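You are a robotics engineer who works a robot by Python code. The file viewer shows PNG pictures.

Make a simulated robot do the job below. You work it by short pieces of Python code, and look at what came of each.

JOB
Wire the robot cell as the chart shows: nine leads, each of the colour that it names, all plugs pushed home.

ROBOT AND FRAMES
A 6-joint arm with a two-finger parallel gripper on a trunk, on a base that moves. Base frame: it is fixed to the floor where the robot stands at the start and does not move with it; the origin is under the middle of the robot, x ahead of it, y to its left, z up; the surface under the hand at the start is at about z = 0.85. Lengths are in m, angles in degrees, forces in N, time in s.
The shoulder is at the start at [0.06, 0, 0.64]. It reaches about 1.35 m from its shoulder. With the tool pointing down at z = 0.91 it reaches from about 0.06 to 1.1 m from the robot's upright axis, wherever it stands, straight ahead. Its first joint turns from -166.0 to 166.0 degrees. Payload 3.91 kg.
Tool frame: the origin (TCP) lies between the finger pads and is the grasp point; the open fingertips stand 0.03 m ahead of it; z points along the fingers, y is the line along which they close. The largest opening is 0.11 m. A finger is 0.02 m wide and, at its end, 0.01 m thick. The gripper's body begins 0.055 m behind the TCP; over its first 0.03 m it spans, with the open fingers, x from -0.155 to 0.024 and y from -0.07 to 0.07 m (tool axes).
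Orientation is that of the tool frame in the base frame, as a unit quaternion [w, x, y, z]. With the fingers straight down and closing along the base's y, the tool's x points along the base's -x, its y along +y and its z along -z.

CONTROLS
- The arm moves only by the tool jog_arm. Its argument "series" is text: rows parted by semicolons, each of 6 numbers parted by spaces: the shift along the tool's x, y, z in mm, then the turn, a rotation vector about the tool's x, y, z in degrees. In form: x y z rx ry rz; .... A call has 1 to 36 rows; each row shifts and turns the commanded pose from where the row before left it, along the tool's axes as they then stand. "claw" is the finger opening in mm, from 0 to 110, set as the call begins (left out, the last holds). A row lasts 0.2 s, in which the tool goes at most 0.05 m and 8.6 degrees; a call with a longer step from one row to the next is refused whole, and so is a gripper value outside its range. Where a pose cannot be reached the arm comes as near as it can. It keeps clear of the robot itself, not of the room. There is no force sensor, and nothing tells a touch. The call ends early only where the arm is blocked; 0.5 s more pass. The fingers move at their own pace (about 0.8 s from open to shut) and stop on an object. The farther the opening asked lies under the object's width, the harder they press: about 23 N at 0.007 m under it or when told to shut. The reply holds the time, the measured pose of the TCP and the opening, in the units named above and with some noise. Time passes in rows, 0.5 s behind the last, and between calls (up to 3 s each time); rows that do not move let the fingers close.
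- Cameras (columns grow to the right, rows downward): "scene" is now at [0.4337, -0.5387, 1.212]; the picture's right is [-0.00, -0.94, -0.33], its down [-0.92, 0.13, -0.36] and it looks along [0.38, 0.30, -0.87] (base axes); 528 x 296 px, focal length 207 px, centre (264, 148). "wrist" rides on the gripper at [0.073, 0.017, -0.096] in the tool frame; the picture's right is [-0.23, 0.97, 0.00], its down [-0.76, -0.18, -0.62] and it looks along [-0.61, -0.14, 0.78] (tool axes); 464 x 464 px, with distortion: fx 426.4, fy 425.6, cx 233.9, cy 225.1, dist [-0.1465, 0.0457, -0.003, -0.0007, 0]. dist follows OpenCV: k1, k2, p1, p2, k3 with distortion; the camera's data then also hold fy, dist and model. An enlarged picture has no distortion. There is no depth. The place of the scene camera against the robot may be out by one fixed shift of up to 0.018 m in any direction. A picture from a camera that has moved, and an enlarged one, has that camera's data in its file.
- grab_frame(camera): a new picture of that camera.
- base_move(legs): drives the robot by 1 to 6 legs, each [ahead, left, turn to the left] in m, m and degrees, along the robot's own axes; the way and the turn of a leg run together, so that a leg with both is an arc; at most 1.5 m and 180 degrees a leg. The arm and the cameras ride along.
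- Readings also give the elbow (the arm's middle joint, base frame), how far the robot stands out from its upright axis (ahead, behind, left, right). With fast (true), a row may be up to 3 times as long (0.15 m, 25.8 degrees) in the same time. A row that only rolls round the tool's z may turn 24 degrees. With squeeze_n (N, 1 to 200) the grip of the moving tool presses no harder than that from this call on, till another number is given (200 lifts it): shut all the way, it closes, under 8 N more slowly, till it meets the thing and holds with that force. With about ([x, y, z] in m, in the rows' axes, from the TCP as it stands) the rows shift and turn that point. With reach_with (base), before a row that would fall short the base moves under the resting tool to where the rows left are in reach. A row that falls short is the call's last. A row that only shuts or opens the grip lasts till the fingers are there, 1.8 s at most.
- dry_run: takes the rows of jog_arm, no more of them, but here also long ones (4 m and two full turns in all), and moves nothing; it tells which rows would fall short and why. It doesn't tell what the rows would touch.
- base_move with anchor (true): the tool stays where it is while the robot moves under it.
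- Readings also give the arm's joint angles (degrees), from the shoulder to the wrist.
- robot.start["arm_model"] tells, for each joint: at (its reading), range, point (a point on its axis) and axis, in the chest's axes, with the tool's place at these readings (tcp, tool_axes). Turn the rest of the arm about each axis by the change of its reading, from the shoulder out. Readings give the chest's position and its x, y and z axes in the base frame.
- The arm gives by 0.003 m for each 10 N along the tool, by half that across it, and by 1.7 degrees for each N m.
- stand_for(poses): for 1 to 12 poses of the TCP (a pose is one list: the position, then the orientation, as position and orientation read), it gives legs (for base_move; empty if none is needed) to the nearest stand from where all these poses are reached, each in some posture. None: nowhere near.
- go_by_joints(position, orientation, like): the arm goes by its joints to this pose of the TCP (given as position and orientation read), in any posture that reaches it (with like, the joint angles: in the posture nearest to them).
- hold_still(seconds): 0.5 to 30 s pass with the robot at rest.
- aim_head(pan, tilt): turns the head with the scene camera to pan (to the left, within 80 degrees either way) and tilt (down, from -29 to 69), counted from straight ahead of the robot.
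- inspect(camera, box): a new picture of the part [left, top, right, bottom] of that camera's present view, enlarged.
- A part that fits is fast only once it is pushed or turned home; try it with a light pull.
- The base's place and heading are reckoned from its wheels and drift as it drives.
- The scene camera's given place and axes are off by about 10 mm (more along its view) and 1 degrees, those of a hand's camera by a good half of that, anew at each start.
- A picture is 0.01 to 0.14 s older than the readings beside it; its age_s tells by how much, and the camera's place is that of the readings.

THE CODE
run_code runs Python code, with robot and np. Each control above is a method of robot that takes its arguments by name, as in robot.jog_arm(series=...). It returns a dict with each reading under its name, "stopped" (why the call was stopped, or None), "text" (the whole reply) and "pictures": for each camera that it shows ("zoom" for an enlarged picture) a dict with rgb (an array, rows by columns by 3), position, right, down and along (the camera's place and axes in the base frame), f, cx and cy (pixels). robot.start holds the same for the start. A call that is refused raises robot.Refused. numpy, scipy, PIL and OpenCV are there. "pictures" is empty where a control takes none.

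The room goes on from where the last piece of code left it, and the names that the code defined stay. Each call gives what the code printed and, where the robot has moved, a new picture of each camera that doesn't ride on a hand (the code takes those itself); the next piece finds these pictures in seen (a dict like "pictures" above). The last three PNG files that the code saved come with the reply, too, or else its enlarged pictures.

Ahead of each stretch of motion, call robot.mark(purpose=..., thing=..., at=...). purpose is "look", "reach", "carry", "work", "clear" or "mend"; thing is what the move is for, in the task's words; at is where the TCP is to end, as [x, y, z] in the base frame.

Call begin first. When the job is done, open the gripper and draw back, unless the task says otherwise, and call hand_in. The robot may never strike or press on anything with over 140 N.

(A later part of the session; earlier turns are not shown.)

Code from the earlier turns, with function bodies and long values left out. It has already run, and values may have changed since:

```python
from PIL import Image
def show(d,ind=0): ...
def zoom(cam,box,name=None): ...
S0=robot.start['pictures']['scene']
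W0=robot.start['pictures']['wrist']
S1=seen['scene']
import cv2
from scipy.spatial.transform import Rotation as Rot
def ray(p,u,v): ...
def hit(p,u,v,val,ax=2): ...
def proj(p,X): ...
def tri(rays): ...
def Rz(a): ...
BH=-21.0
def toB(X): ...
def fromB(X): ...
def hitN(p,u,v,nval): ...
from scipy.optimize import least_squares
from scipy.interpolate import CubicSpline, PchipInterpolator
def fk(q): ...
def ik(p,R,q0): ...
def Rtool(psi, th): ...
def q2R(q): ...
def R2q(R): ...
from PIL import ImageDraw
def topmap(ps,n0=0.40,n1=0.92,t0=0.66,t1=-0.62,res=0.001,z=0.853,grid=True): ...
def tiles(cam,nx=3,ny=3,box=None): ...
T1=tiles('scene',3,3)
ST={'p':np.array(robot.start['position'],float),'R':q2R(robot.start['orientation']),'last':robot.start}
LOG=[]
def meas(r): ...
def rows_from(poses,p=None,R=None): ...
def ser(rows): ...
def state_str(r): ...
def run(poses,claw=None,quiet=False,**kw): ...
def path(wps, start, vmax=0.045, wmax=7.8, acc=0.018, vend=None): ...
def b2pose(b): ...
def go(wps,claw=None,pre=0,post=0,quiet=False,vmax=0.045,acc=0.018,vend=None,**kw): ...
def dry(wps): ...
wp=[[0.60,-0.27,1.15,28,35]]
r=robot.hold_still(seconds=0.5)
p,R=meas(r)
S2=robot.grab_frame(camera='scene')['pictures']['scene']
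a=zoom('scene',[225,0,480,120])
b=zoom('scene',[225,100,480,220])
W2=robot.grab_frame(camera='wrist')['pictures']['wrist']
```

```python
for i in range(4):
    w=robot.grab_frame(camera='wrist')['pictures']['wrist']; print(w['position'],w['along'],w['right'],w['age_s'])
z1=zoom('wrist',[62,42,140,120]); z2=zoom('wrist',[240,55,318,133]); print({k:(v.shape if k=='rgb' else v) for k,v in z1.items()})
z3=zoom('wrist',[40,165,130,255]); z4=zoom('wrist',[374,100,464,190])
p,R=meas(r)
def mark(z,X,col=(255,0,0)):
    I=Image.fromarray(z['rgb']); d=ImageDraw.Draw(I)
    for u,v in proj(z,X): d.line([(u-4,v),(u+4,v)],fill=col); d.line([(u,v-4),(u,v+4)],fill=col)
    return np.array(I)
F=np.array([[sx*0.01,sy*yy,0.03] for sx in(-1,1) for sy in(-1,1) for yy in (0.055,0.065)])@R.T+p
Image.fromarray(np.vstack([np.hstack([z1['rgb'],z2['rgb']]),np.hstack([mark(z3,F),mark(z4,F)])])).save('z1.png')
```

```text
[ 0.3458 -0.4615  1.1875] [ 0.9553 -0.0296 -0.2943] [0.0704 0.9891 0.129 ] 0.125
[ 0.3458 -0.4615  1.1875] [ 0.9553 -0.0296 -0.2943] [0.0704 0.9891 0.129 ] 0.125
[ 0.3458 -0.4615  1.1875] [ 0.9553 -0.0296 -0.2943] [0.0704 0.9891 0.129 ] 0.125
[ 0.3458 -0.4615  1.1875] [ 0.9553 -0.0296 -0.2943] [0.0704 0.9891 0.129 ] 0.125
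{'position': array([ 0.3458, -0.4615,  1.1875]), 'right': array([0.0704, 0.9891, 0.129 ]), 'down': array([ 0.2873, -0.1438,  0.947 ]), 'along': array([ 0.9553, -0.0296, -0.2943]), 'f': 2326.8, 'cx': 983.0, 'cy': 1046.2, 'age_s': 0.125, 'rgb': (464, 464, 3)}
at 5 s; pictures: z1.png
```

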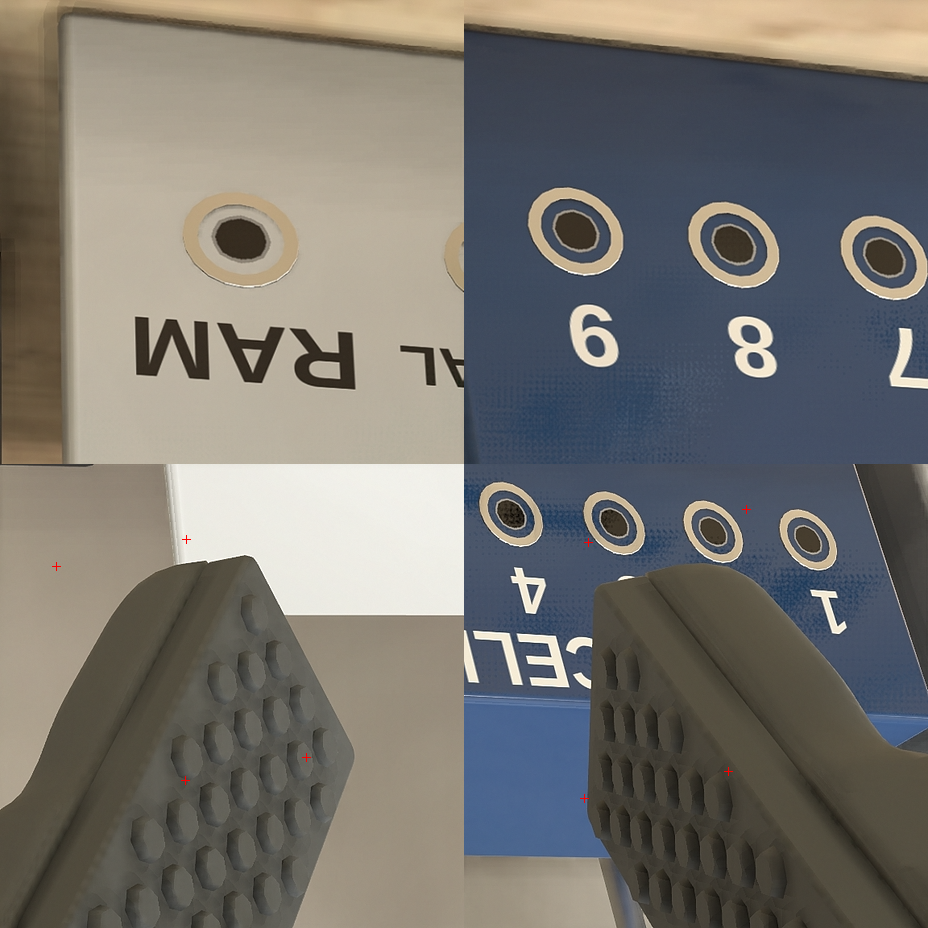

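```python
from scipy import ndimage as ndi
SOCK={'POWER':0.4046,'STOP':0.3584,'START':0.3122,'DATA':0.266,'GUARD':-0.1937,'PEDAL':-0.2427,'RAM':-0.2905,'COIL':-0.3752,'LAMP':-0.4636}
for i in range(9): SOCK[f'H{i+1}']=0.1756-0.0359*i
SP={k:fromB([0.88,t,0.8955]) for k,t in SOCK.items()}
CAL={'dt':np.zeros(3),'dr':np.zeros(3)}
def corr(p,cal=None):
    cal=cal or CAL
    C=np.stack([p['right'],p['down'],p['along']],1); U,_,Vt=np.linalg.svd(C); C=U@Vt
    q=dict(p); q['position']=np.array(p['position'])+C@cal['dt']; C2=C@Rot.from_rotvec(cal['dr']).as_matrix()
    q['right'],q['down'],q['along']=C2.T; return q
def samp(p,X,order=1):
    uv=proj(p,X.reshape(-1,3))+PO
    im=p['rgb'].astype(float)
    return np.stack([ndi.map_coordinates(im[...,c],[uv[:,1],uv[:,0]],order=order,mode='nearest') for c in range(3)],-1).reshape(X.shape[:-1]+(3,))
PO=-0.5
EN,ET,EZ=fromB([1,0,0]),fromB([0,1,0]),np.array([0,0,1.])
def face_img(p,X0,half=0.025,res=0.0002):
    a=np.arange(-half,half+res/2,res); A,B=np.meshgrid(a,a)
    return samp(p,X0-A[...,None]*ET-B[...,None]*EZ),a
def zoom_at(w,X,size):
    u,v=proj(w,X)[0]; h=size/2
    u=np.clip(u,h,464-h); v=np.clip(v,h,464-h)
    return zoom('wrist',[int(u-h),int(v-h),int(u-h)+int(size),int(v-h)+int(size)])
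def find_ring(p,X0,search=0.012,R0=0.012,R1=0.0085,hole=True):
    X=X0.copy()
    if search>0:
        im,a=face_img(p,X0,half=search+0.014,res=0.0003); g=im[...,0]-im[...,2]; L=im.mean(-1)
        k=np.arange(-0.0135,0.01351,0.0003); rr=np.hypot(*np.meshgrid(k,k))
        tpl=((rr<R0)&(rr>R1)).astype(np.float32)
        sc=cv2.matchTemplate(g.astype(np.float32),tpl,cv2.TM_CCOEFF_NORMED)
        if hole: sc=sc+cv2.matchTemplate(-L.astype(np.float32),(rr<0.005).astype(np.float32),cv2.TM_CCOEFF_NORMED)*0.5
        i,j=np.unravel_index(sc.argmax(),sc.shape); o=len(k)//2
        X=X0-a[j+o]*ET-a[i+o]*EZ
    for it in range(3):
        ang=np.radians(np.arange(0,360,4)); D=np.cos(ang)[:,None]*ET+np.sin(ang)[:,None]*EZ
        rs=np.arange(0.006,0.0145,0.00005); pr=samp(p,X+D[:,None,:]*rs[None,:,None])
        g=ndi.gaussian_filter1d(pr[...,0]-pr[...,2]+0.0*pr.mean(-1),4,axis=1,order=1)
        E=[]
        for sgn,Rr in((-1,R0),(1,R1)):
            m=np.abs(rs-Rr)<(0.0016 if it==0 else 0.001); gg=sgn*g[:,m]; j=gg.argmax(1); s=gg.max(1)
            E.append((rs[m][j],s>0.45*np.percentile(s,80)))
        def res(x):
            base=x[0]*np.cos(ang)+x[1]*np.sin(ang)+x[4]*np.cos(2*ang)+x[5]*np.sin(2*ang)
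            return np.r_[(E[0][0]*1e3-base-x[2])[E[0][1]],(E[1][0]*1e3-base-x[3])[E[1][1]],x[4:]*1.0]
        s=least_squares(res,[0,0,R0*1e3,R1*1e3,0,0],loss='cauchy',f_scale=0.12); x=s.x
        X=X+(x[0]*ET+x[1]*EZ)*1e-3; R0,R1=x[2]*1e-3,x[3]*1e-3
    return X,R0,R1,(np.abs(s.fun)<0.25).sum()/180
OBS=[]; VIEWS=[]
def look_sockets(names=None,search=0.012,save='z1.png',minq=0.6,store=True,verbose=True):
    w=robot.grab_frame(camera='wrist')['pictures']['wrist']; wc=corr(w); vid=len(VIEWS); VIEWS.append((w,ST['last']['position'],ST['last']['orientation'])); ims=[]; out={}
    for k in (names or SP):
        X=SP[k]; dep=(X-wc['position'])@wc['along']
        if dep<0.05 or dep/np.linalg.norm(X-wc['position'])<0.75: continue
        u,v=proj(wc,X)[0]; rad=0.013*426/dep
        if not(rad<u<464-rad and rad<v<464-rad): continue
        z=zoom_at(wc,X,max(78,2*(0.016+search)*426/dep)); zc=corr(z)
        Xf,R0,R1,q=find_ring(zc,X,search)
        im,a=face_img(zc,Xf,half=0.015); I=Image.fromarray(im.astype(np.uint8)); d=ImageDraw.Draw(I); c=75
        for Rr in (R0,R1): d.ellipse([c-Rr/2e-4,c-Rr/2e-4,c+Rr/2e-4,c+Rr/2e-4],outline=(255,0,0) if q>=minq else (0,0,255))
        d.text((2,2),k,fill=(0,255,0)); ims.append(np.array(I))
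        if verbose: print(k,np.round(toB(Xf-X)*1e3,2)[1:],round(R0*1e3,2),round(R1*1e3,2),round(q,2),'dep',round(dep,3))
        if q>=minq:
            uv=proj(zc,Xf)[0]; xy=np.array([(uv[0]-z['cx'])/z['f'],(uv[1]-z['cy'])/z['f']]); out[k]=Xf
            if store: OBS.append(dict(v=vid,k=k,xy=xy,R0=R0,dep=(Xf-zc['position'])@zc['along']))
    if ims and save:
        while len(ims)%6: ims.append(np.zeros_like(ims[0]))
        Image.fromarray(np.vstack([np.hstack(ims[i:i+6]) for i in range(0,len(ims),6)])).save(save)
    return out
o=look_sockets(search=0.016)
```

```text
GUARD [-6.26 -0.89] 10.42 7.8 1.01 dep 0.475
PEDAL [-5.55 -1.67] 10.45 7.82 1.01 dep 0.46
RAM [-6.18 -2.36] 10.49 7.84 1.01 dep 0.445
COIL [-4.66 -3.58] 10.58 7.85 1.01 dep 0.418
H1 [-9.12  4.55] 10.31 7.56 1.01 dep 0.591
H2 [-8.31  4.03] 10.33 7.58 1.01 dep 0.58
H3 [-7.57  3.49] 10.35 7.6 0.99 dep 0.569
H4 [-6.95  3.04] 10.38 7.62 1.01 dep 0.557
H5 [-6.46  2.43] 10.38 7.63 1.01 dep 0.546
H6 [-6.01  1.95] 10.41 7.66 1.01 dep 0.535
H7 [-5.71  1.42] 10.42 7.68 1.01 dep 0.524
H8 [-5.56  0.84] 10.43 7.69 1.01 dep 0.512
H9 [-5.45  0.28] 10.45 7.71 1.01 dep 0.501
at 5 s; pictures: z1.png
```

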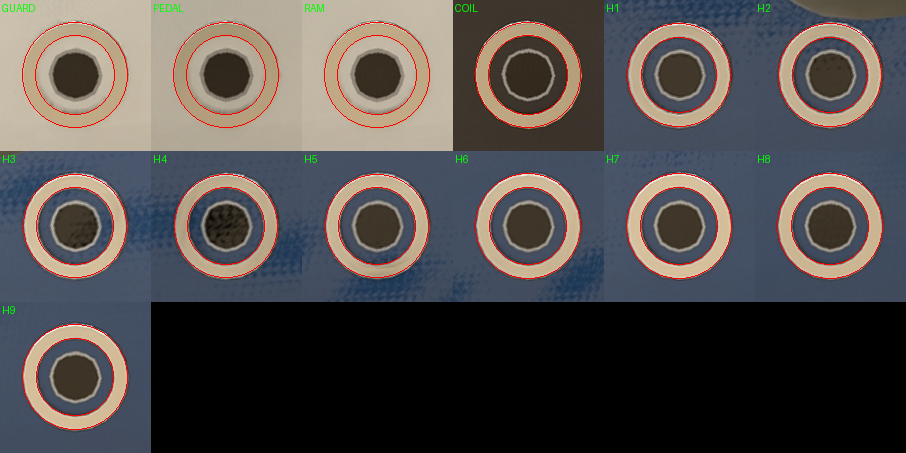

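```python
topmap(T1+[S0],n0=0.51,n1=0.74,t0=-0.06,t1=-0.38,res=0.00025,grid=False).save('map.png')
```

```text
at 5 s; pictures: map.png
```

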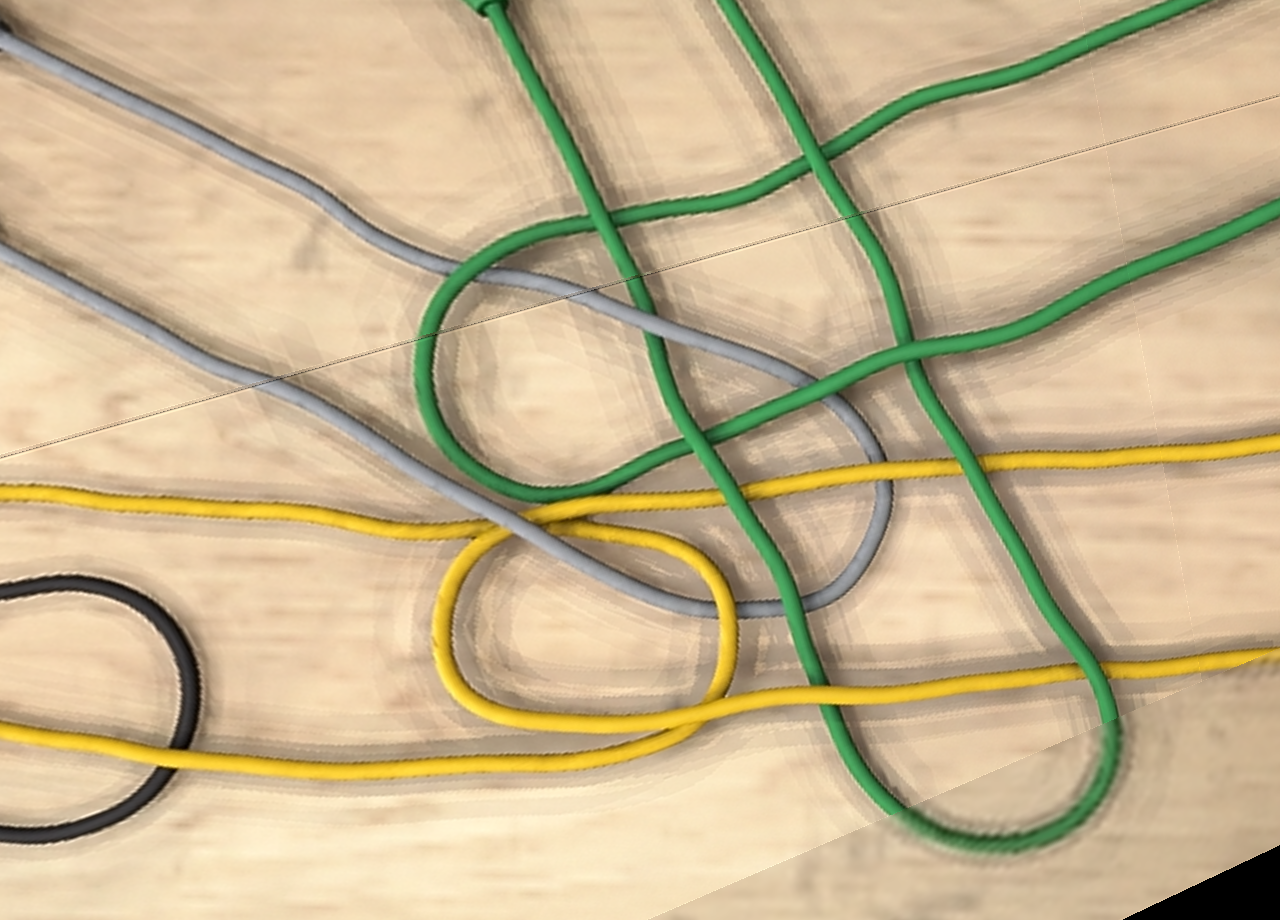

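```python
def sync():
    p,R=meas(ST['last']); z=toB(R[:,2]); y=toB(R[:,1])
    return np.r_[toB(p),np.degrees(np.arctan2(-y[0],y[1])),np.degrees(np.arccos(-z[2]))]
def fwd(psi): return np.array([np.cos(np.radians(psi)),np.sin(np.radians(psi)),0])
tip=np.array([0.8045,-0.206,0.858]); psi=28
g=tip-0.031*fwd(psi)
pre=g-0.010*fwd(psi)+[0,0,0.025]-0.045*fwd(psi)+[0,0,0.06]
print(pre)
robot.mark(purpose='reach',thing='green lead, plug for PRESS RAM',at=list(fromB(pre)))
r=robot.aim_head(pan=80,tilt=-10); print(r['stands out'],r['head pan, tilt'])
r=go([[*pre,psi,30]],claw=36,post=1)
print(r['stands out'])
w=robot.grab_frame(camera='wrist')['pictures']['wrist']; W3=w
Image.fromarray(w['rgb'][::-1,::-1]).resize((928,928),Image.LANCZOS).save('w.png')
```

```text
[ 0.7286 -0.2464  0.943 ]
[0.522, 0.305, 0.305, 0.54] [80.0, -10.0]
t=8.3 B=[ 0.7267 -0.2446  0.944 ] psi=27.93 th=29.98 roll=0.16 err(mm)=[-1.8  1.8  1. ] rot=[ 0.13  0.1  -0.07] w=0.0356 q=[49.5, 6.7, 0.0, 98.5, 28.8, 60.4, -67.6] stop=None
[0.662, 0.305, 0.305, 0.572]
at 8 s; pictures: scene, w.png
```

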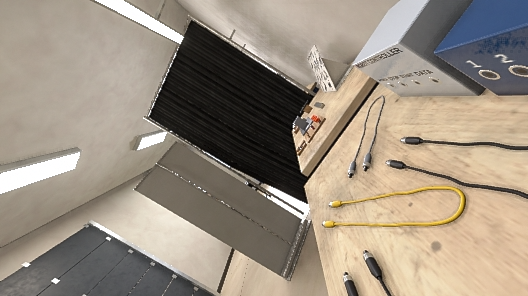

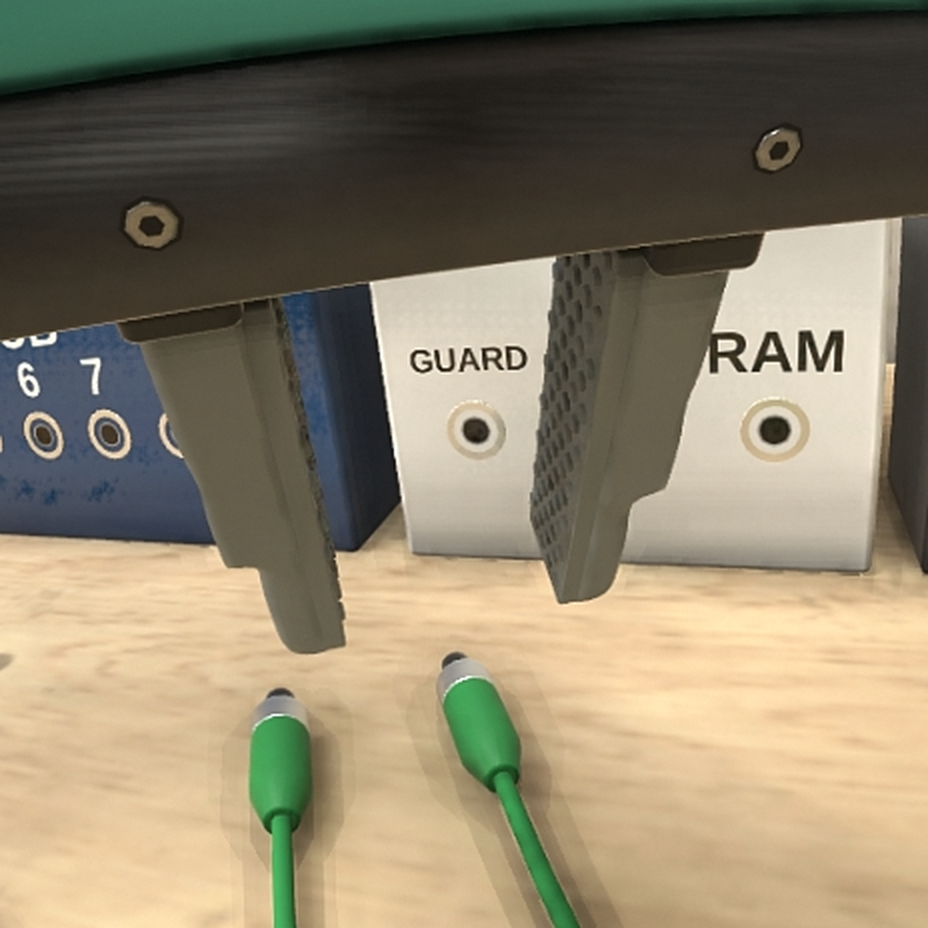

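```python
Z2F=(z3,z4)
o=look_sockets(search=0.012,names=['GUARD','RAM','H6','H7'])
def flip(a): return a[::-1,::-1]
def wbox(u,v,s):  # centre in the flipped 928 picture
    uu=464-u/2; vv=464-v/2; h=s/2; uu=np.clip(uu,h,464-h); vv=np.clip(vv,h,464-h)
    return [int(uu-h),int(vv-h),int(uu-h)+s,int(vv-h)+s]
Z3=[zoom('wrist',wbox(*a)) for a in [(280,760,90),(480,725,90),(310,600,78),(570,550,78),(400,540,78),(850,560,78)]]
Image.fromarray(np.vstack([np.hstack([z['rgb'] for z in Z3[:3]]),np.hstack([z['rgb'] for z in Z3[3:]])])).save('z2.png')
T3=tiles('wrist',3,2,[0,0,464,232])
```

```text
GUARD [-5.5  -0.24] 10.38 7.78 1.01 dep 0.29
RAM [-5.49 -0.89] 10.49 7.85 1.01 dep 0.261
H6 [-6.19  1.1 ] 10.31 7.6 1.01 dep 0.348
H7 [-5.58  0.85] 10.33 7.63 1.01 dep 0.337
at 8 s; pictures: z1.png, z2.png
```

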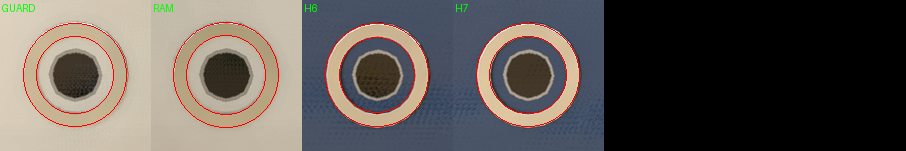

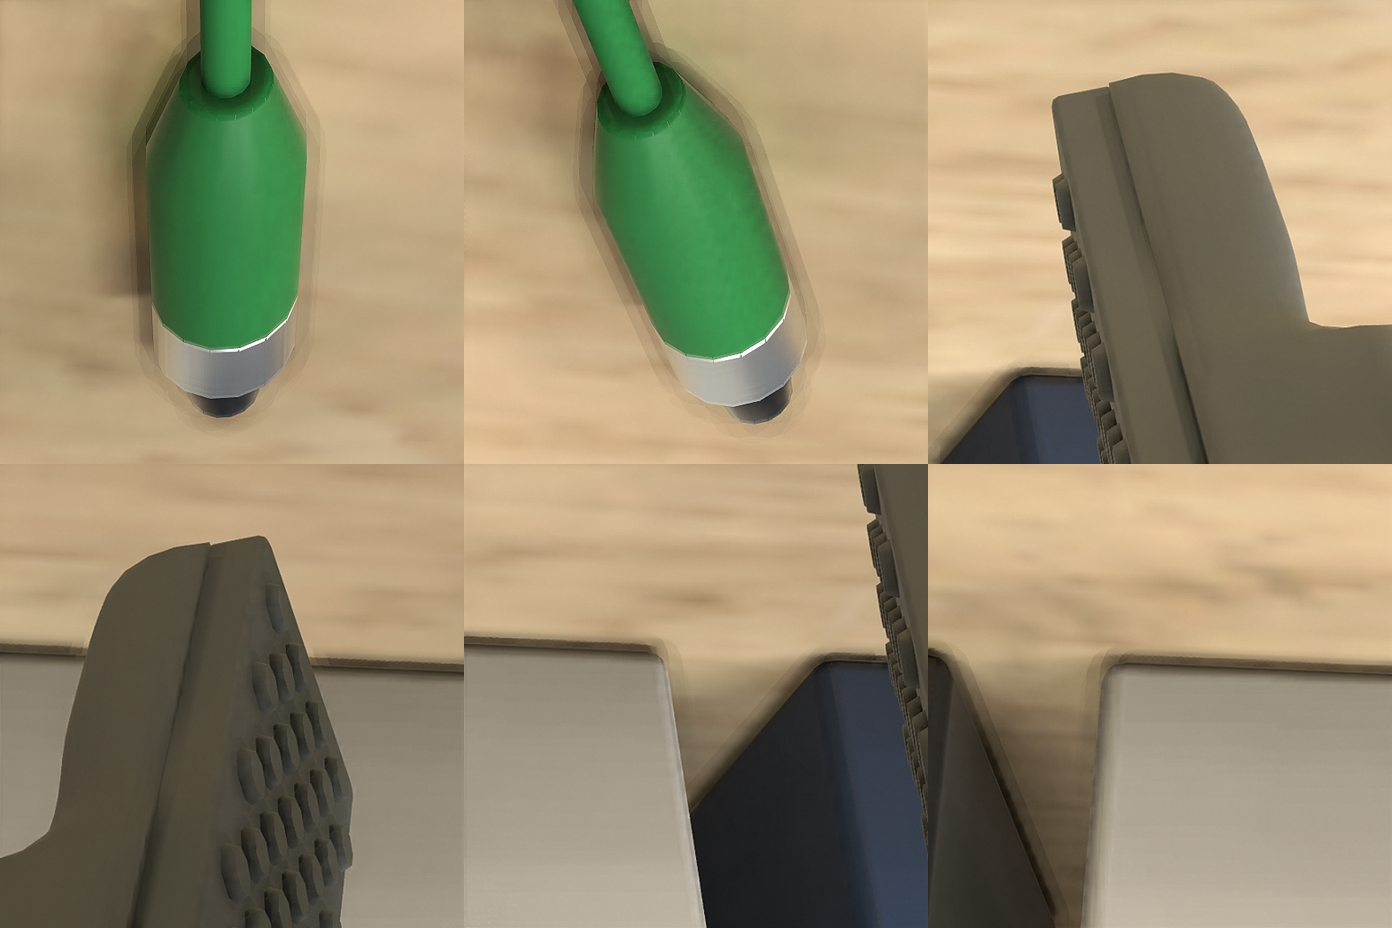

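```python
def nxy(z,u,v):
    if z.get('dist') is not None:
        K=np.array([[z['f'],0,z['cx']],[0,z['fy'],z['cy']],[0,0,1]]); return cv2.undistortPoints(np.array([[[u,v]]],float),K,np.array(z['dist'],float))[0,0]
    return np.array([(u-z['cx'])/z['f'],(v-z['cy'])/z['f']])
def camC(w):
    C=np.stack([w['right'],w['down'],w['along']],1); U,_,Vt=np.linalg.svd(C); return U@Vt
ms=[]
for w,p,q in [(W0,robot.start['position'],robot.start['orientation'])]+VIEWS:
    R=q2R(q); ms.append(np.r_[R.T@(w['position']-np.array(p)),Rot.from_matrix(R.T@camC(w)).as_rotvec()]); print(ms[-1])
MT=np.mean(ms,0)[:3]; MR=Rot.from_rotvec(np.mean(ms,0)[3:]).as_matrix()
FOB=[(-1,0.1099,nxy(Z2F[0],207,97)),(1,0.1099,nxy(Z2F[1],184,108)),(1,0.0356,nxy(Z3[2],182,82)),(-1,0.0356,nxy(Z3[3],209,79))]
# lower face edge of the boxes (rounded edge, so a little above the bench)
EOB=[(1,nxy(Z3[4],20,637-464+4)),(1,nxy(Z3[4],170,645-464+4)),(1,nxy(Z3[5],220,664-464)),(1,nxy(Z3[5],450,673-464))]
VIEWS.append((W0,robot.start['position'],robot.start['orientation']))
I=Image.fromarray(W0['rgb']).crop((150,295,260,345)).resize((1100,500),Image.BICUBIC); I.save('z1.png')
for k in ['LAMP','COIL']:
    X,R0,R1,q=find_ring(W0,SP[k],search=0.012); print(k,toB(X),R0,R1,q,proj(W0,X))
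```

```text
[ 0.0742  0.017  -0.0955 -0.4785 -0.6001  1.7242]
[ 0.0737  0.0161 -0.0944 -0.4797 -0.6026  1.7229]
[ 0.0746  0.0175 -0.095  -0.4774 -0.6051  1.7226]
LAMP [ 0.88   -0.4687  0.8874] 0.011201864505724114 0.006769796518478498 0.6333333333333333 [[171.9008 319.7902]]
COIL [ 0.88   -0.3826  0.8884] 0.011115337976242189 0.006670713969291414 0.5833333333333334 [[231.4787 325.8151]]
at 8 s; pictures: z1.png
```

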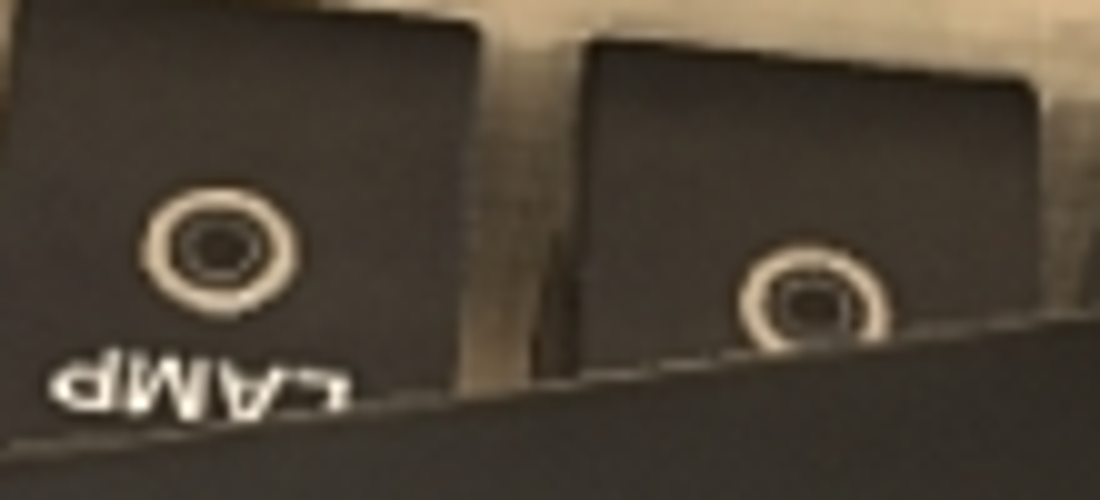

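```python
for k in ['GUARD','RAM','H7']:
    X,R0,R1,q=find_ring(W3,o[k],search=0,R0=0.0105,R1=0.0078); print(k,proj(W3,X)-proj(W3,o[k]))
OBS.append(dict(v=2,k='LAMP',xy=nxy(W0,171.9,319.8),R0=None,dep=0.66,sig=0.001))
OBS.append(dict(v=2,k='COIL',xy=nxy(W0,231.5,325.8),R0=None,dep=0.66,sig=0.001))
NAMES=list(SOCK); 
def ba(verbose=True):
    global SP,CAL,BAS
    nv=len(VIEWS); CC=[camC(v[0]) for v in VIEWS]; PP=[np.array(v[0]['position']) for v in VIEWS]
    def unpack(x):
        dt=x[0:3]*1e-3; dr=x[3:6]*1e-3; n0,yaw,zs,slope,R0=x[6:11]; fs=x[11:14]*1e-3; ts=x[14:32]*1e-3; dv=x[32:].reshape(nv,6)*1e-3
        S={k:fromB([n0*1e-3+yaw*1e-3*t,t,zs*1e-3+slope*1e-3*t]) for k,t in zip(NAMES,ts)}
        return dt,dr,S,R0*1e-3,fs,ts,dv
    def f(x):
        dt,dr,S,R0,fs,ts,dv=unpack(x); dR=Rot.from_rotvec(dr).as_matrix(); r=[]
        RV=Rot.from_rotvec(dv[:,3:]).as_matrix()
        for ob in OBS:
            v=ob['v']; c=(CC[v]@dR@RV[v]).T@(S[ob['k']]-PP[v]-CC[v]@dt-dv[v,:3])
            r+=list((c[:2]/c[2]-ob['xy'])/ob.get('sig',0.0003))
            if ob['R0']: r.append((ob['R0']/ob['dep']*c[2]-R0)/0.00006)
        for s,wd,xy in FOB:
            c=(MR@dR).T@(np.array([fs[0],s*(wd/2+fs[1]),fs[2]])-MT-MR@dt); r+=list((c[:2]/c[2]-xy)/0.0012)
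        r+=list(dt/0.005)+list(dr/0.012)+list((fs-[0.0095,0.004,0.0297])/[0.0008,0.002,0.001])+[x[9]/0.3]
        r+=list((ts-np.array([SOCK[k]-0.006 for k in NAMES]))/0.01)+list((dv/[.0002,.0002,.0002,.0003,.0003,.0003]).ravel())
        r+=list(np.diff(ts[9:],2)/0.0001)+list(np.diff(ts[:4],2)/0.0001)+list(np.diff(ts[4:7],2)/0.0001)
        return np.array(r)
    x0=np.r_[np.zeros(6),880,0,895,0,10.5,9.5,4,29.7,[SOCK[k]*1e3 for k in NAMES],np.zeros(nv*6)]
    if 'BAS' in globals(): x0[:len(BAS.x)]=BAS.x
    s=least_squares(f,x0,loss='soft_l1',f_scale=2); BAS=s; sd=np.sqrt(np.diag(np.linalg.inv(s.jac.T@s.jac)))
    dt,dr,S,R0,fs,ts,dv=unpack(s.x); SP=S; CAL={'dt':dt,'dr':dr}
    if verbose:
        print('dt',s.x[:3],sd[:3],'dr mrad',s.x[3:6],sd[3:6]); print('n,yaw,z,slope,R',s.x[6:11],sd[6:11],'seam',s.x[11:14],sd[11:14]); print('rms',np.sqrt(np.mean(s.fun**2)),np.abs(s.fun).max())
        if verbose>1: print({k:round(t,4) for k,t in zip(NAMES,ts)}); print(dv[-4:]*1e3)
    return s
s=ba(2)
wc=corr(W3); C=camC(wc)
for v,xy in EOB:
    d=toB(C@np.r_[xy,1]); o_=toB(wc['position']); nf=toB(SP['PEDAL'])[0]; print(o_+d*(nf-o_[0])/d[0])
```

```text
GUARD [[0.1529 0.0599]]
RAM [[0.0536 0.0329]]
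H7 [[0.0815 0.0577]]
dt [-3.9405 -0.199  -6.9885] [0.2998 0.8449 0.767 ] dr mrad [-2.8721  8.6737 -5.5842] [1.1454 1.3918 0.9191]
n,yaw,z,slope,R [875.296    8.2474 898.6763   0.0268  10.4285] [1.1313 1.8167 0.9316 0.2951 0.0221] seam [ 9.516   4.4216 29.6077] [0.7615 0.1957 0.8344]
rms 0.32204373175862666 1.4243210912748503
{'POWER': np.float64(0.3986), 'STOP': np.float64(0.3524), 'START': np.float64(0.3062), 'DATA': np.float64(0.26), 'GUARD': np.float64(-0.2029), 'PEDAL': np.float64(-0.2511), 'RAM': np.float64(-0.2993), 'COIL': np.float64(-0.3816), 'LAMP': np.float64(-0.4668), 'H1': np.float64(0.1702), 'H2': np.float64(0.134), 'H3': np.float64(0.0978), 'H4': np.float64(0.0615), 'H5': np.float64(0.0253), 'H6': np.float64(-0.0109), 'H7': np.float64(-0.0471), 'H8': np.float64(-0.0834), 'H9': np.float64(-0.1196)}
[[-0.0131  0.0658 -0.0316  0.0767  0.0875 -0.0565]
 [-0.0003 -0.047   0.0084 -0.0337 -0.0618  0.0767]
 [ 0.0152 -0.0137  0.0232 -0.0405 -0.0144 -0.0004]]
[ 0.8732 -0.1959  0.8499]
[ 0.8732 -0.1763  0.8501]
[ 0.8732 -0.3261  0.85  ]
[ 0.8732 -0.3011  0.8499]
at 8 s; pictures: none, as the robot has not moved
```

```python
I=topmap(T1,n0=0.615,n1=0.655,t0=-0.41,t1=-0.49,res=0.0000625,z=0.8575,grid=False); d=ImageDraw.Draw(I)
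for i in range(0,80,5): d.line([(i*16,0),(i*16,15)],fill=(255,0,0)); d.text((i*16+2,16),str(i),fill=(255,0,0))
I.save('z1.png'); print(toB(S1['position']))
```

```text
[ 0.6091 -0.3463  1.219 ]
at 8 s; pictures: z1.png
```

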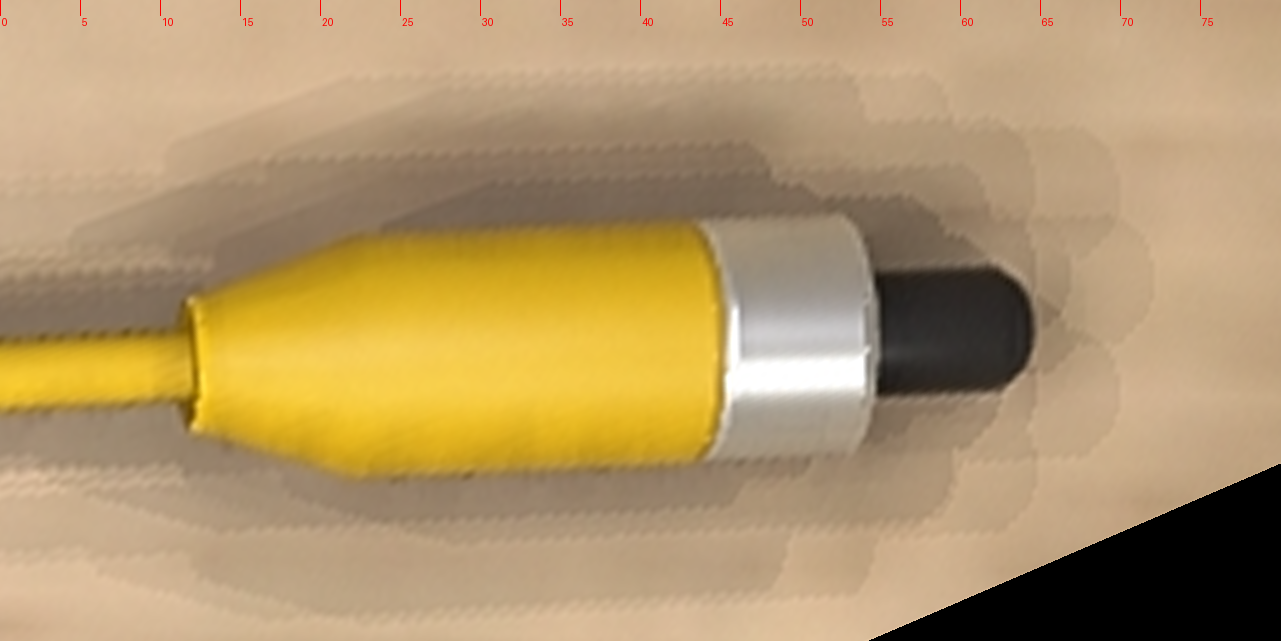

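```python
from scipy.optimize import minimize
ZT=0.8498; RP=0.0074
def axis_b(psi,pit): 
    return fromB([np.cos(np.radians(psi))*np.cos(np.radians(pit)),np.sin(np.radians(psi))*np.cos(np.radians(pit)),np.sin(np.radians(pit))])
PROF=dict(sb=-0.0413,rb=0.0042,st=-0.0313,sr=-0.0095,sn=0.0070,rn=0.0039)
def contour(P,a,cam,inhand=False):
    # returns points, outward-offset points, labels
    v=cam-P; vp=v-(v@a)*a; D=np.linalg.norm(vp); e1=vp/D; e2=np.cross(a,e1); sc=v@a
    pts=[];tan=[];lab=[]; F=PROF
    def side(s0,r0,s1,r1,n,L):
        k=(r1-r0)/(s1-s0); c=(r0+k*(sc-s0))/D
        if abs(c)>=0.98: return
        for sg in(-1,1):
            u=c*e1+sg*np.sqrt(1-c*c)*e2
            for f in np.linspace(.1,.9,n): pts.append(P+a*(s0+f*(s1-s0))+u*(r0+f*(r1-r0))); tan.append(a+k*u); lab.append(L)
    def circ(s,r,amax,n,L):
        for an in np.radians(np.linspace(-amax,amax,n)):
            pts.append(P+a*s+r*(np.cos(an)*e1+np.sin(an)*e2)); tan.append(-np.sin(an)*e1+np.cos(an)*e2); lab.append(L)
    side(F['sb'],F['rb'],F['st'],RP,6,0)
    if not inhand: side(F['st'],RP,F['sr'],RP,10,1); side(F['sr'],RP,0,RP,3,2)
    circ(F['sr'],RP,65,13,3); circ(-0.0002,RP-0.0001,65,13,4)
    if sc<-0.05: circ(F['sb'],F['rb'],110,15,5)
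    c=P+a*F['sn']; w=cam-c; w/=np.linalg.norm(w); f1=a-(a@w)*w; f1/=np.linalg.norm(f1); f2=np.cross(w,f1)
    for an in np.radians(np.linspace(-50,50,7)):
        pts.append(c+F['rn']*(np.cos(an)*f1+np.sin(an)*f2)); tan.append(-np.sin(an)*f1+np.cos(an)*f2); lab.append(6)
    return np.array(pts),np.array(tan),np.array(lab)
def edges(p,pts,tan,rng,sig=1.5):
    uv=proj(p,pts); t=proj(p,pts+tan*1e-4)-uv; t/=np.linalg.norm(t,axis=1)[:,None]; nn=np.stack([-t[:,1],t[:,0]],1)
    ds=np.arange(-rng-4,rng+4.01,0.5); im=p['_f'] if '_f' in p else p.setdefault('_f',np.sqrt(p['rgb'].astype(float)+8)*16)
    G=0
    for o_ in(-2,0,2):
        q=uv[:,None]+nn[:,None]*ds[None,:,None]+t[:,None]*o_+PO
        G=G+np.stack([ndi.map_coordinates(im[...,c],[q[...,1],q[...,0]],order=1,mode='nearest') for c in range(3)],-1)/3
    g=np.linalg.norm(ndi.gaussian_filter1d(G,sig*2,axis=1,order=1),axis=2)
    g=g*np.exp(-0.5*(ds/(rng*0.9))**2)[None]; g[:,np.abs(ds)>rng]=0
    j=g.argmax(1); return uv+nn*ds[j][:,None],nn,g.max(1)
def refine(p,fun,x0,prior,inhand=False,rngs=(24,14,8,5,4),use=None):
    x=np.array(x0,float); cam=np.array(p['position'])
    for rng in rngs:
        P,a=fun(x); pts,tan,lab=contour(P,a,cam,inhand); E,nn,g=edges(p,pts,tan,rng); wt=np.clip(g/4,0,1)
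        if use is not None: wt=wt*np.isin(lab,use)
        def f(y):
            P,a=fun(y); q,_,l2=contour(P,a,cam,inhand)
            if len(q)!=len(pts): q=pts
            return np.r_[((proj(p,q)-E)*nn).sum(1)*wt,(y-np.array(x0))/np.array(prior)]
        s=least_squares(f,x,loss='cauchy',f_scale=max(1.0,rng/5)); x=s.x
    res=s.fun[:len(pts)]; P,a=fun(x)
    return x,contour(P,a,cam,inhand)[0],np.mean(np.abs(res)<1.5),{int(L):round(float(np.median(np.abs(res[lab==L]))),1) for L in set(lab)}
COL={'green':lambda r,g,b:(g>r*1.25)&(g>b*1.15),'yellow':lambda r,g,b:(b<0.42*r)&(g>0.55*r),'black':lambda r,g,b:(r+g+b<270)&(r<1.5*b+12),'grey':lambda r,g,b:(b>0.88*r)&(r+g+b>170)&(g<1.15*r)}
def coarse(p,col,x0,rng=0.012,drng=12,z=None):
    z=ZT+RP if z is None else z
    im=p['rgb'].astype(float); M=COL[col](im[...,0],im[...,1],im[...,2]).astype(np.float32); M=cv2.GaussianBlur(M,(0,0),3)
    best=(-9,None); cam=np.array(p['position']); g=np.arange(-rng,rng+1e-6,0.001); A,B=np.meshgrid(g,g); off=fromB(np.stack([A.ravel(),B.ravel(),0*A.ravel()],1))
    for dpsi in np.arange(-drng,drng+.1,3):
        a=axis_b(x0[2]+dpsi,0); P=fromB([x0[0],x0[1],z]); v=cam-P; vp=v-(v@a)*a; e1=vp/np.linalg.norm(vp); e2=np.cross(a,e1)
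        ins=[P+a*s+0.0074*(np.cos(an)*e1+np.sin(an)*e2) for s in(-.031,-.025,-.019,-.0125) for an in(-1,-.5,0,.5,1)]+[P+a*-.037+0.0055*(np.cos(an)*e1+np.sin(an)*e2) for an in(-1,0,1)]
        out=[P+a*s+sg*r_*e2 for s,r_ in((-.05,.006),(-.043,.008),(-.031,.0095),(-.022,.0095),(-.013,.0095)) for sg in(-1,1)]
        out+=[P+a*(0.004 if col=='grey' else -.005)+0.0074*(np.cos(an)*e1+np.sin(an)*e2) for an in(-.9,-.6,-.3,0,.3,.6,.9)]
        Q=np.array(ins+out); wt=np.r_[np.ones(len(ins))/len(ins),-np.ones(len(out))/len(out)]
        uv=proj(p,(off[:,None]+Q[None]).reshape(-1,3)); sc=(ndi.map_coordinates(M,[uv[:,1],uv[:,0]],order=1).reshape(len(off),-1)*wt).sum(1)
        j=sc.argmax()
        if sc[j]>best[0]: best=(sc[j],[x0[0]+A.ravel()[j],x0[1]+B.ravel()[j],x0[2]+dpsi])
    return best
def overlay(p,pts):
    I=Image.fromarray(p['rgb']); d=ImageDraw.Draw(I)
    for u,v in proj(p,pts): d.ellipse([u-1.5,v-1.5,u+.5,v+.5],fill=(255,0,0))
    return flip(np.array(I))
def find_plug(col,x0,rng=0.012,drng=12,free=False):
    # x0 = [n,t of the collar's front, heading]; plug lying on the bench
    w=corr(robot.grab_frame(camera='wrist')['pictures']['wrist'])
    mid=lambda x: fromB([x[0],x[1],ZT+RP])-0.016*axis_b(x[2],0)
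    dep=(mid(x0)-w['position'])@w['along']; sc=1.0
    if rng>0:
        z=corr(zoom_at(w,mid(x0),min(460,2*(0.026+rng)*426/dep))); sc,x0=coarse(z,col,x0,rng,drng)
    z=corr(zoom_at(w,mid(x0),max(78,0.052*426/dep)))
    fun=lambda y:(fromB([y[0]*1e-3,y[1]*1e-3,ZT+RP+y[3]*1e-3]),axis_b(y[2],y[4]))
    x,pts,q,rs=refine(z,fun,[x0[0]*1e3,x0[1]*1e3,x0[2],0,0],[20,20,20,3 if free else 0.01,3 if free else 0.01])
    print(col,'collar',np.round(x,2),'coarse',round(float(sc),2),'fit',round(q,2),rs)
    return np.array([x[0]*1e-3,x[1]*1e-3,x[2]]),overlay(z,pts)
def save(ims,name='z1.png',n=3):
    ims=list(ims)
    while len(ims)>n and len(ims)%n: ims.append(np.zeros_like(ims[0]))
    Image.fromarray(np.vstack([np.hstack(ims[i:i+n]) for i in range(0,len(ims),n)])).save(name)
A1,i1=find_plug('green',[0.79,-0.218,28]); A2,i2=find_plug('green',[0.767,-0.174,28])
_,i3=find_plug('green',A1,0,free=True); _,i4=find_plug('green',A2,0,free=True)
save([i1,i2,i3,i4],n=2)
```

```text
green collar [ 791.24 -218.35   29.69   -0.     -0.  ] coarse 0.97 fit 0.83 {0: 0.6, 1: 0.5, 2: 0.2, 3: 0.5, 4: 0.5, 5: 1.1, 6: 2.0}
green collar [ 768.34 -175.09   28.32   -0.     -0.  ] coarse 0.96 fit 0.91 {0: 0.4, 1: 0.2, 2: 0.4, 3: 1.0, 4: 0.5, 5: 0.8, 6: 0.3}
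green collar [ 796.68 -216.21   29.72   -4.04   -0.43] coarse 1.0 fit 0.87 {0: 1.0, 1: 0.9, 2: 0.4, 3: 1.1, 4: 0.4, 5: 0.0, 6: 3.3}
green collar [ 766.65 -175.87   30.58    1.21   -0.72] coarse 1.0 fit 0.74 {0: 0.7, 1: 1.1, 2: 0.9, 3: 0.9, 4: 0.6, 5: 0.7, 6: 1.5}
at 8 s; pictures: z1.png
```

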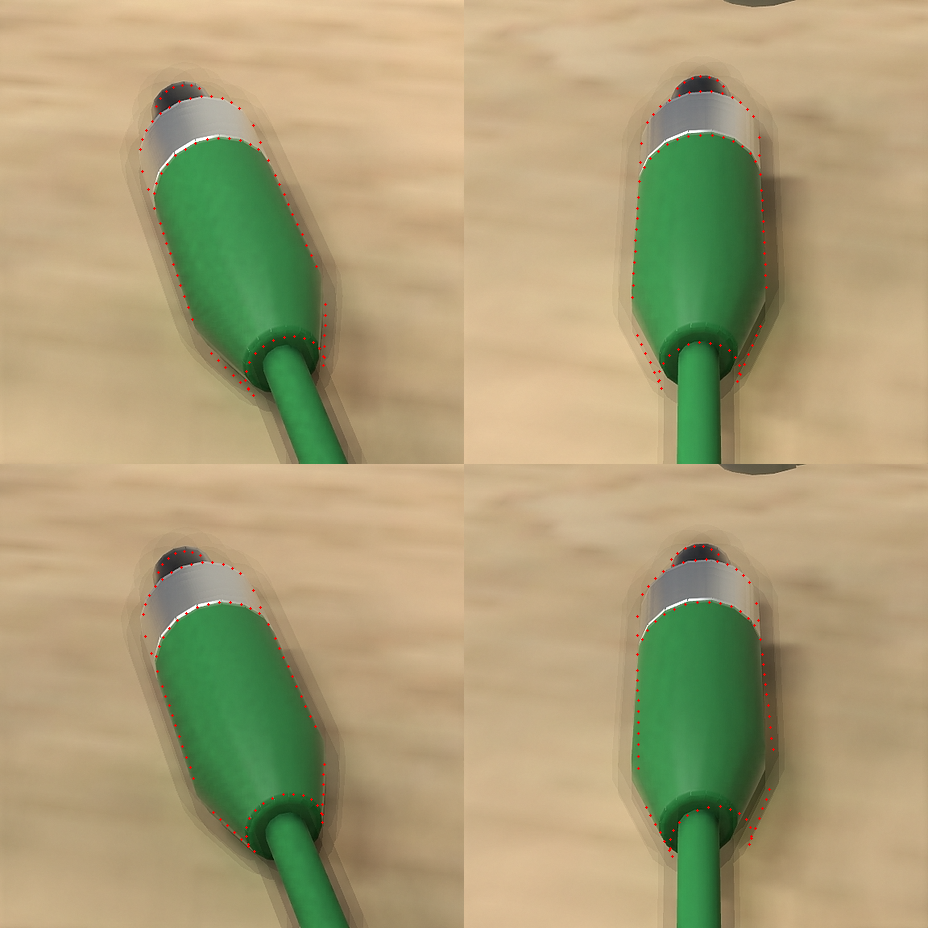

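```python
PROF.update(sb=-0.0385,st=-0.029,sr=-0.009,sn=0.0075,rb=0.004); RP=0.0072
ZA=[corr(Z3[1]),corr(Z3[0])]
for z,A in zip(ZA,(A1,A2)):
    keys=['sb','st','sr','sn','rb']; base=[PROF[k] for k in keys]
    def fun(y):
        global RP
        for k,v in zip(keys,y[3:8]): PROF[k]=v*1e-3
        RP=y[8]*1e-3
        return fromB([y[0]*1e-3,y[1]*1e-3,ZT+RP]),axis_b(y[2],0)
    x,pts,q,rs=refine(z,fun,[A[0]*1e3,A[1]*1e3,A[2]]+[b*1e3 for b in base]+[7.2],[20,20,20,3,3,3,3,1,1],rngs=(8,6,4,4,3)); print(x,q,rs)
    if A is A1: i1=overlay(z,pts)
    else: i2=overlay(z,pts)
    PROF.update(dict(zip(keys,base))); RP=0.0072
I=topmap([corr(W0)],n0=0.73,n1=0.83,t0=-0.15,t1=-0.25,res=0.0001/0.464,z=ZT+RP,grid=False); d=ImageDraw.Draw(I)
for A in (A1,A2):
    for s_ in (0.0114,0,-0.009,-0.0385):
        X=np.array([A[0],A[1],0])+s_*fwd(A[2]); u=(-0.15-X[1])*4640; v=(0.83-X[0])*4640; d.ellipse([u-2,v-2,u+2,v+2],fill=(255,0,0))
save([i1,i2,np.array(I)[:464,:464]])
```

```text
[ 791.2969 -218.2567   29.9733  -39.5433  -29.2879   -9.417     7.5809    4.0707    7.3229] 1.0 {0: 0.4, 1: 0.1, 2: 0.3, 3: 0.4, 4: 0.3, 5: 0.1, 6: 0.1}
[ 768.1831 -175.2177   28.1877  -38.1138  -29.243    -9.0092    7.2273    4.1589    7.3989] 1.0 {0: 0.2, 1: 0.0, 2: 0.1, 3: 0.5, 4: 0.5, 5: 0.0, 6: 0.4}
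at 8 s; pictures: z1.png
```

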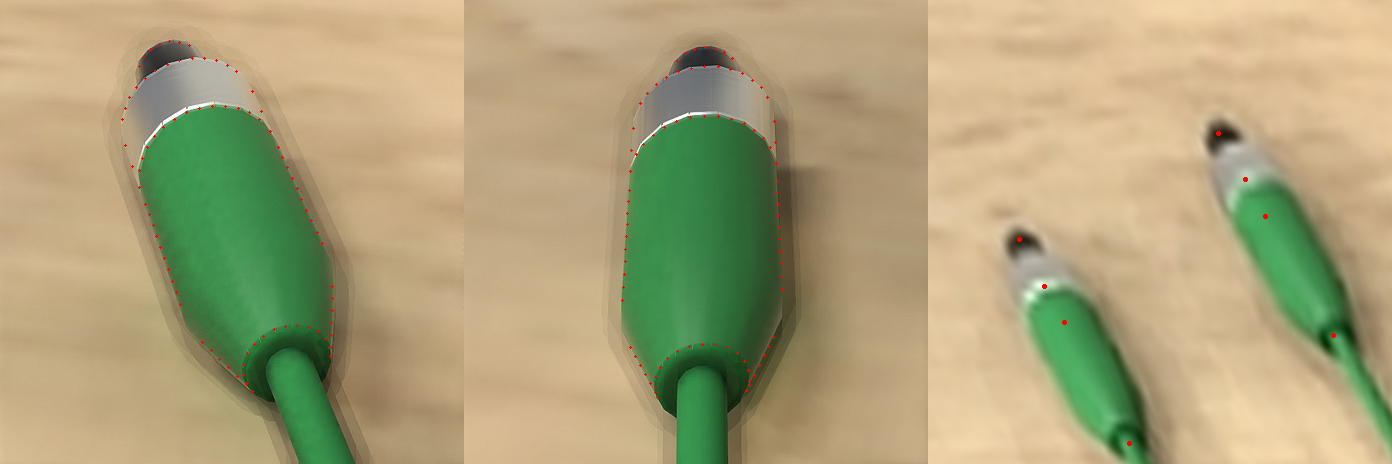

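```python
PROF.update(sb=-0.0393,st=-0.0294,sr=-0.0093,sn=0.0074,rb=0.0041); RP=0.00735
def tool_true(w=None):
    w=w or robot.grab_frame(camera='wrist')['pictures']['wrist']
    R=camC(w)@MR.T; return np.array(w['position'])-R@MT,R
def true_b(w=None):
    p,R=tool_true(w); z=toB(R[:,2]); y=toB(R[:,1]); psi=np.degrees(np.arctan2(-y[0],y[1]))
    psi=ST['b'][3]+(psi-ST['b'][3]+180)%360-180
    return np.r_[toB(p),psi,np.degrees(np.arccos(-z[2]))]
def offset(): return true_b()-ST['b']
def grasp_b(A,th=30,s=-0.020,clear=0.0015):
    t=np.radians(th); low=0.03*np.cos(t)+0.01*np.sin(t); cf=0.03*np.sin(t)-0.01*np.cos(t); h=RP-clear
    mid=cf+0.5*(h/np.tan(t)-h*np.tan(t))
    P=np.array([A[0],A[1],ZT+clear+low])+(s-mid)*fwd(A[2]); return np.r_[P,A[2],th]
def wview(name='w.png'):
    w=robot.grab_frame(camera='wrist')['pictures']['wrist']
    Image.fromarray(flip(w['rgb'])).resize((928,928),Image.LANCZOS).save(name); return w
A1,_=find_plug('green',A1,0); A2,_=find_plug('green',A2,0)
off=offset(); print('offset',off)
G=grasp_b(A1); print(G)
robot.mark(purpose='reach',thing='green lead, plug for PRESS RAM',at=list(fromB(G[:3])))
mid=G+np.r_[-0.006*fwd(G[3])+[0,0,0.018],0,0]
r=go([mid-off,G-off],vmax=0.03,acc=0.012,vend=0.005)
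print('true-goal',true_b()-G)
w=wview()
```

```text
green collar [ 791.11 -218.33   29.98   -0.      0.  ] coarse 1.0 fit 0.99 {0: 0.8, 1: 0.3, 2: 0.2, 3: 0.5, 4: 0.5, 5: 0.5, 6: 1.0}
green collar [ 768.45 -175.01   28.32   -0.     -0.  ] coarse 1.0 fit 0.86 {0: 0.5, 1: 0.4, 2: 0.5, 3: 0.5, 4: 0.5, 5: 0.9, 6: 1.1}
offset [-0.0024  0.0019  0.0009 -0.1518  0.0132]
[ 0.7654 -0.2332  0.8823 29.9831 30.    ]
t=10.3 B=[ 0.7663 -0.2338  0.8828] psi=29.85 th=29.91 roll=0.25 err(mm)=[-1.5  1.3  1.4] rot=[ 0.17  0.2  -0.28] w=0.0356 q=[47.4, 11.2, 0.0, 99.3, 30.3, 55.7, -70.5] stop=None
true-goal [ 0.0002 -0.0001  0.0017 -0.1607 -0.1261]
at 10 s; pictures: scene, w.png
```

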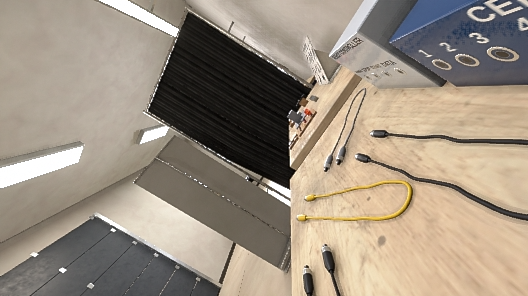

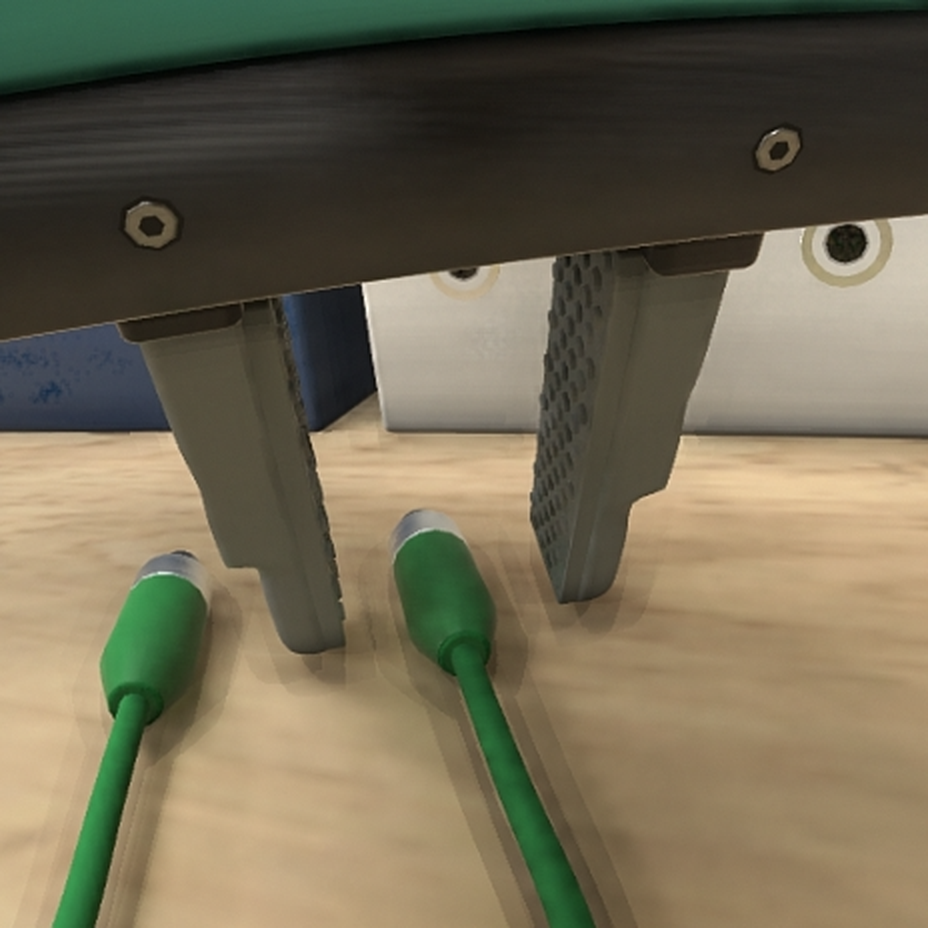

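```python
print(S2['position'],S2['along'])
W4=w
a1,i1=find_plug('green',A1,0); a2,i2=find_plug('green',A2,0)
o=look_sockets(search=0.0,names=['RAM'],store=False,minq=0.4,save='z2.png')
save([i1,i2])
R=q2R(ST['last']['orientation']); print(R.T@(w['position']-np.array(ST['last']['position'])),MT)
print(toB(fk(ST['last']['joint angles'])[0]),ST['b'],ST['last']['chest position'],ST['last']['chest axes'])
```

```text
[ 0.5709 -0.419   1.2794] [ 0.8273  0.3901 -0.4043]
green collar [ 793.37 -216.46   30.03    0.      0.  ] coarse 1.0 fit 0.83 {0: 0.4, 1: 0.5, 2: 0.5, 3: 0.5, 4: 1.4, 5: 1.4, 6: 2.0}
green collar [ 771.07 -171.76   27.14    0.     -0.  ] coarse 1.0 fit 0.84 {0: 0.6, 1: 0.8, 2: 2.2, 3: 0.5, 4: 0.4, 5: 0.6, 6: 0.9}
RAM [0.57 1.38] 10.42 7.77 0.69 dep 0.193
[ 0.0738  0.0176 -0.0962] [ 0.0742  0.0169 -0.095 ]
[ 0.7626 -0.2334  0.8865] [ 0.7677 -0.2351  0.8814 30.1349 29.9868] [0.0622, -0.0007, 0.6388] [[1.0, 0.0, -0.003], [0.0, 1.0, 0.0022], [0.003, -0.0022, 1.0]]
at 10 s; pictures: z2.png, z1.png
```

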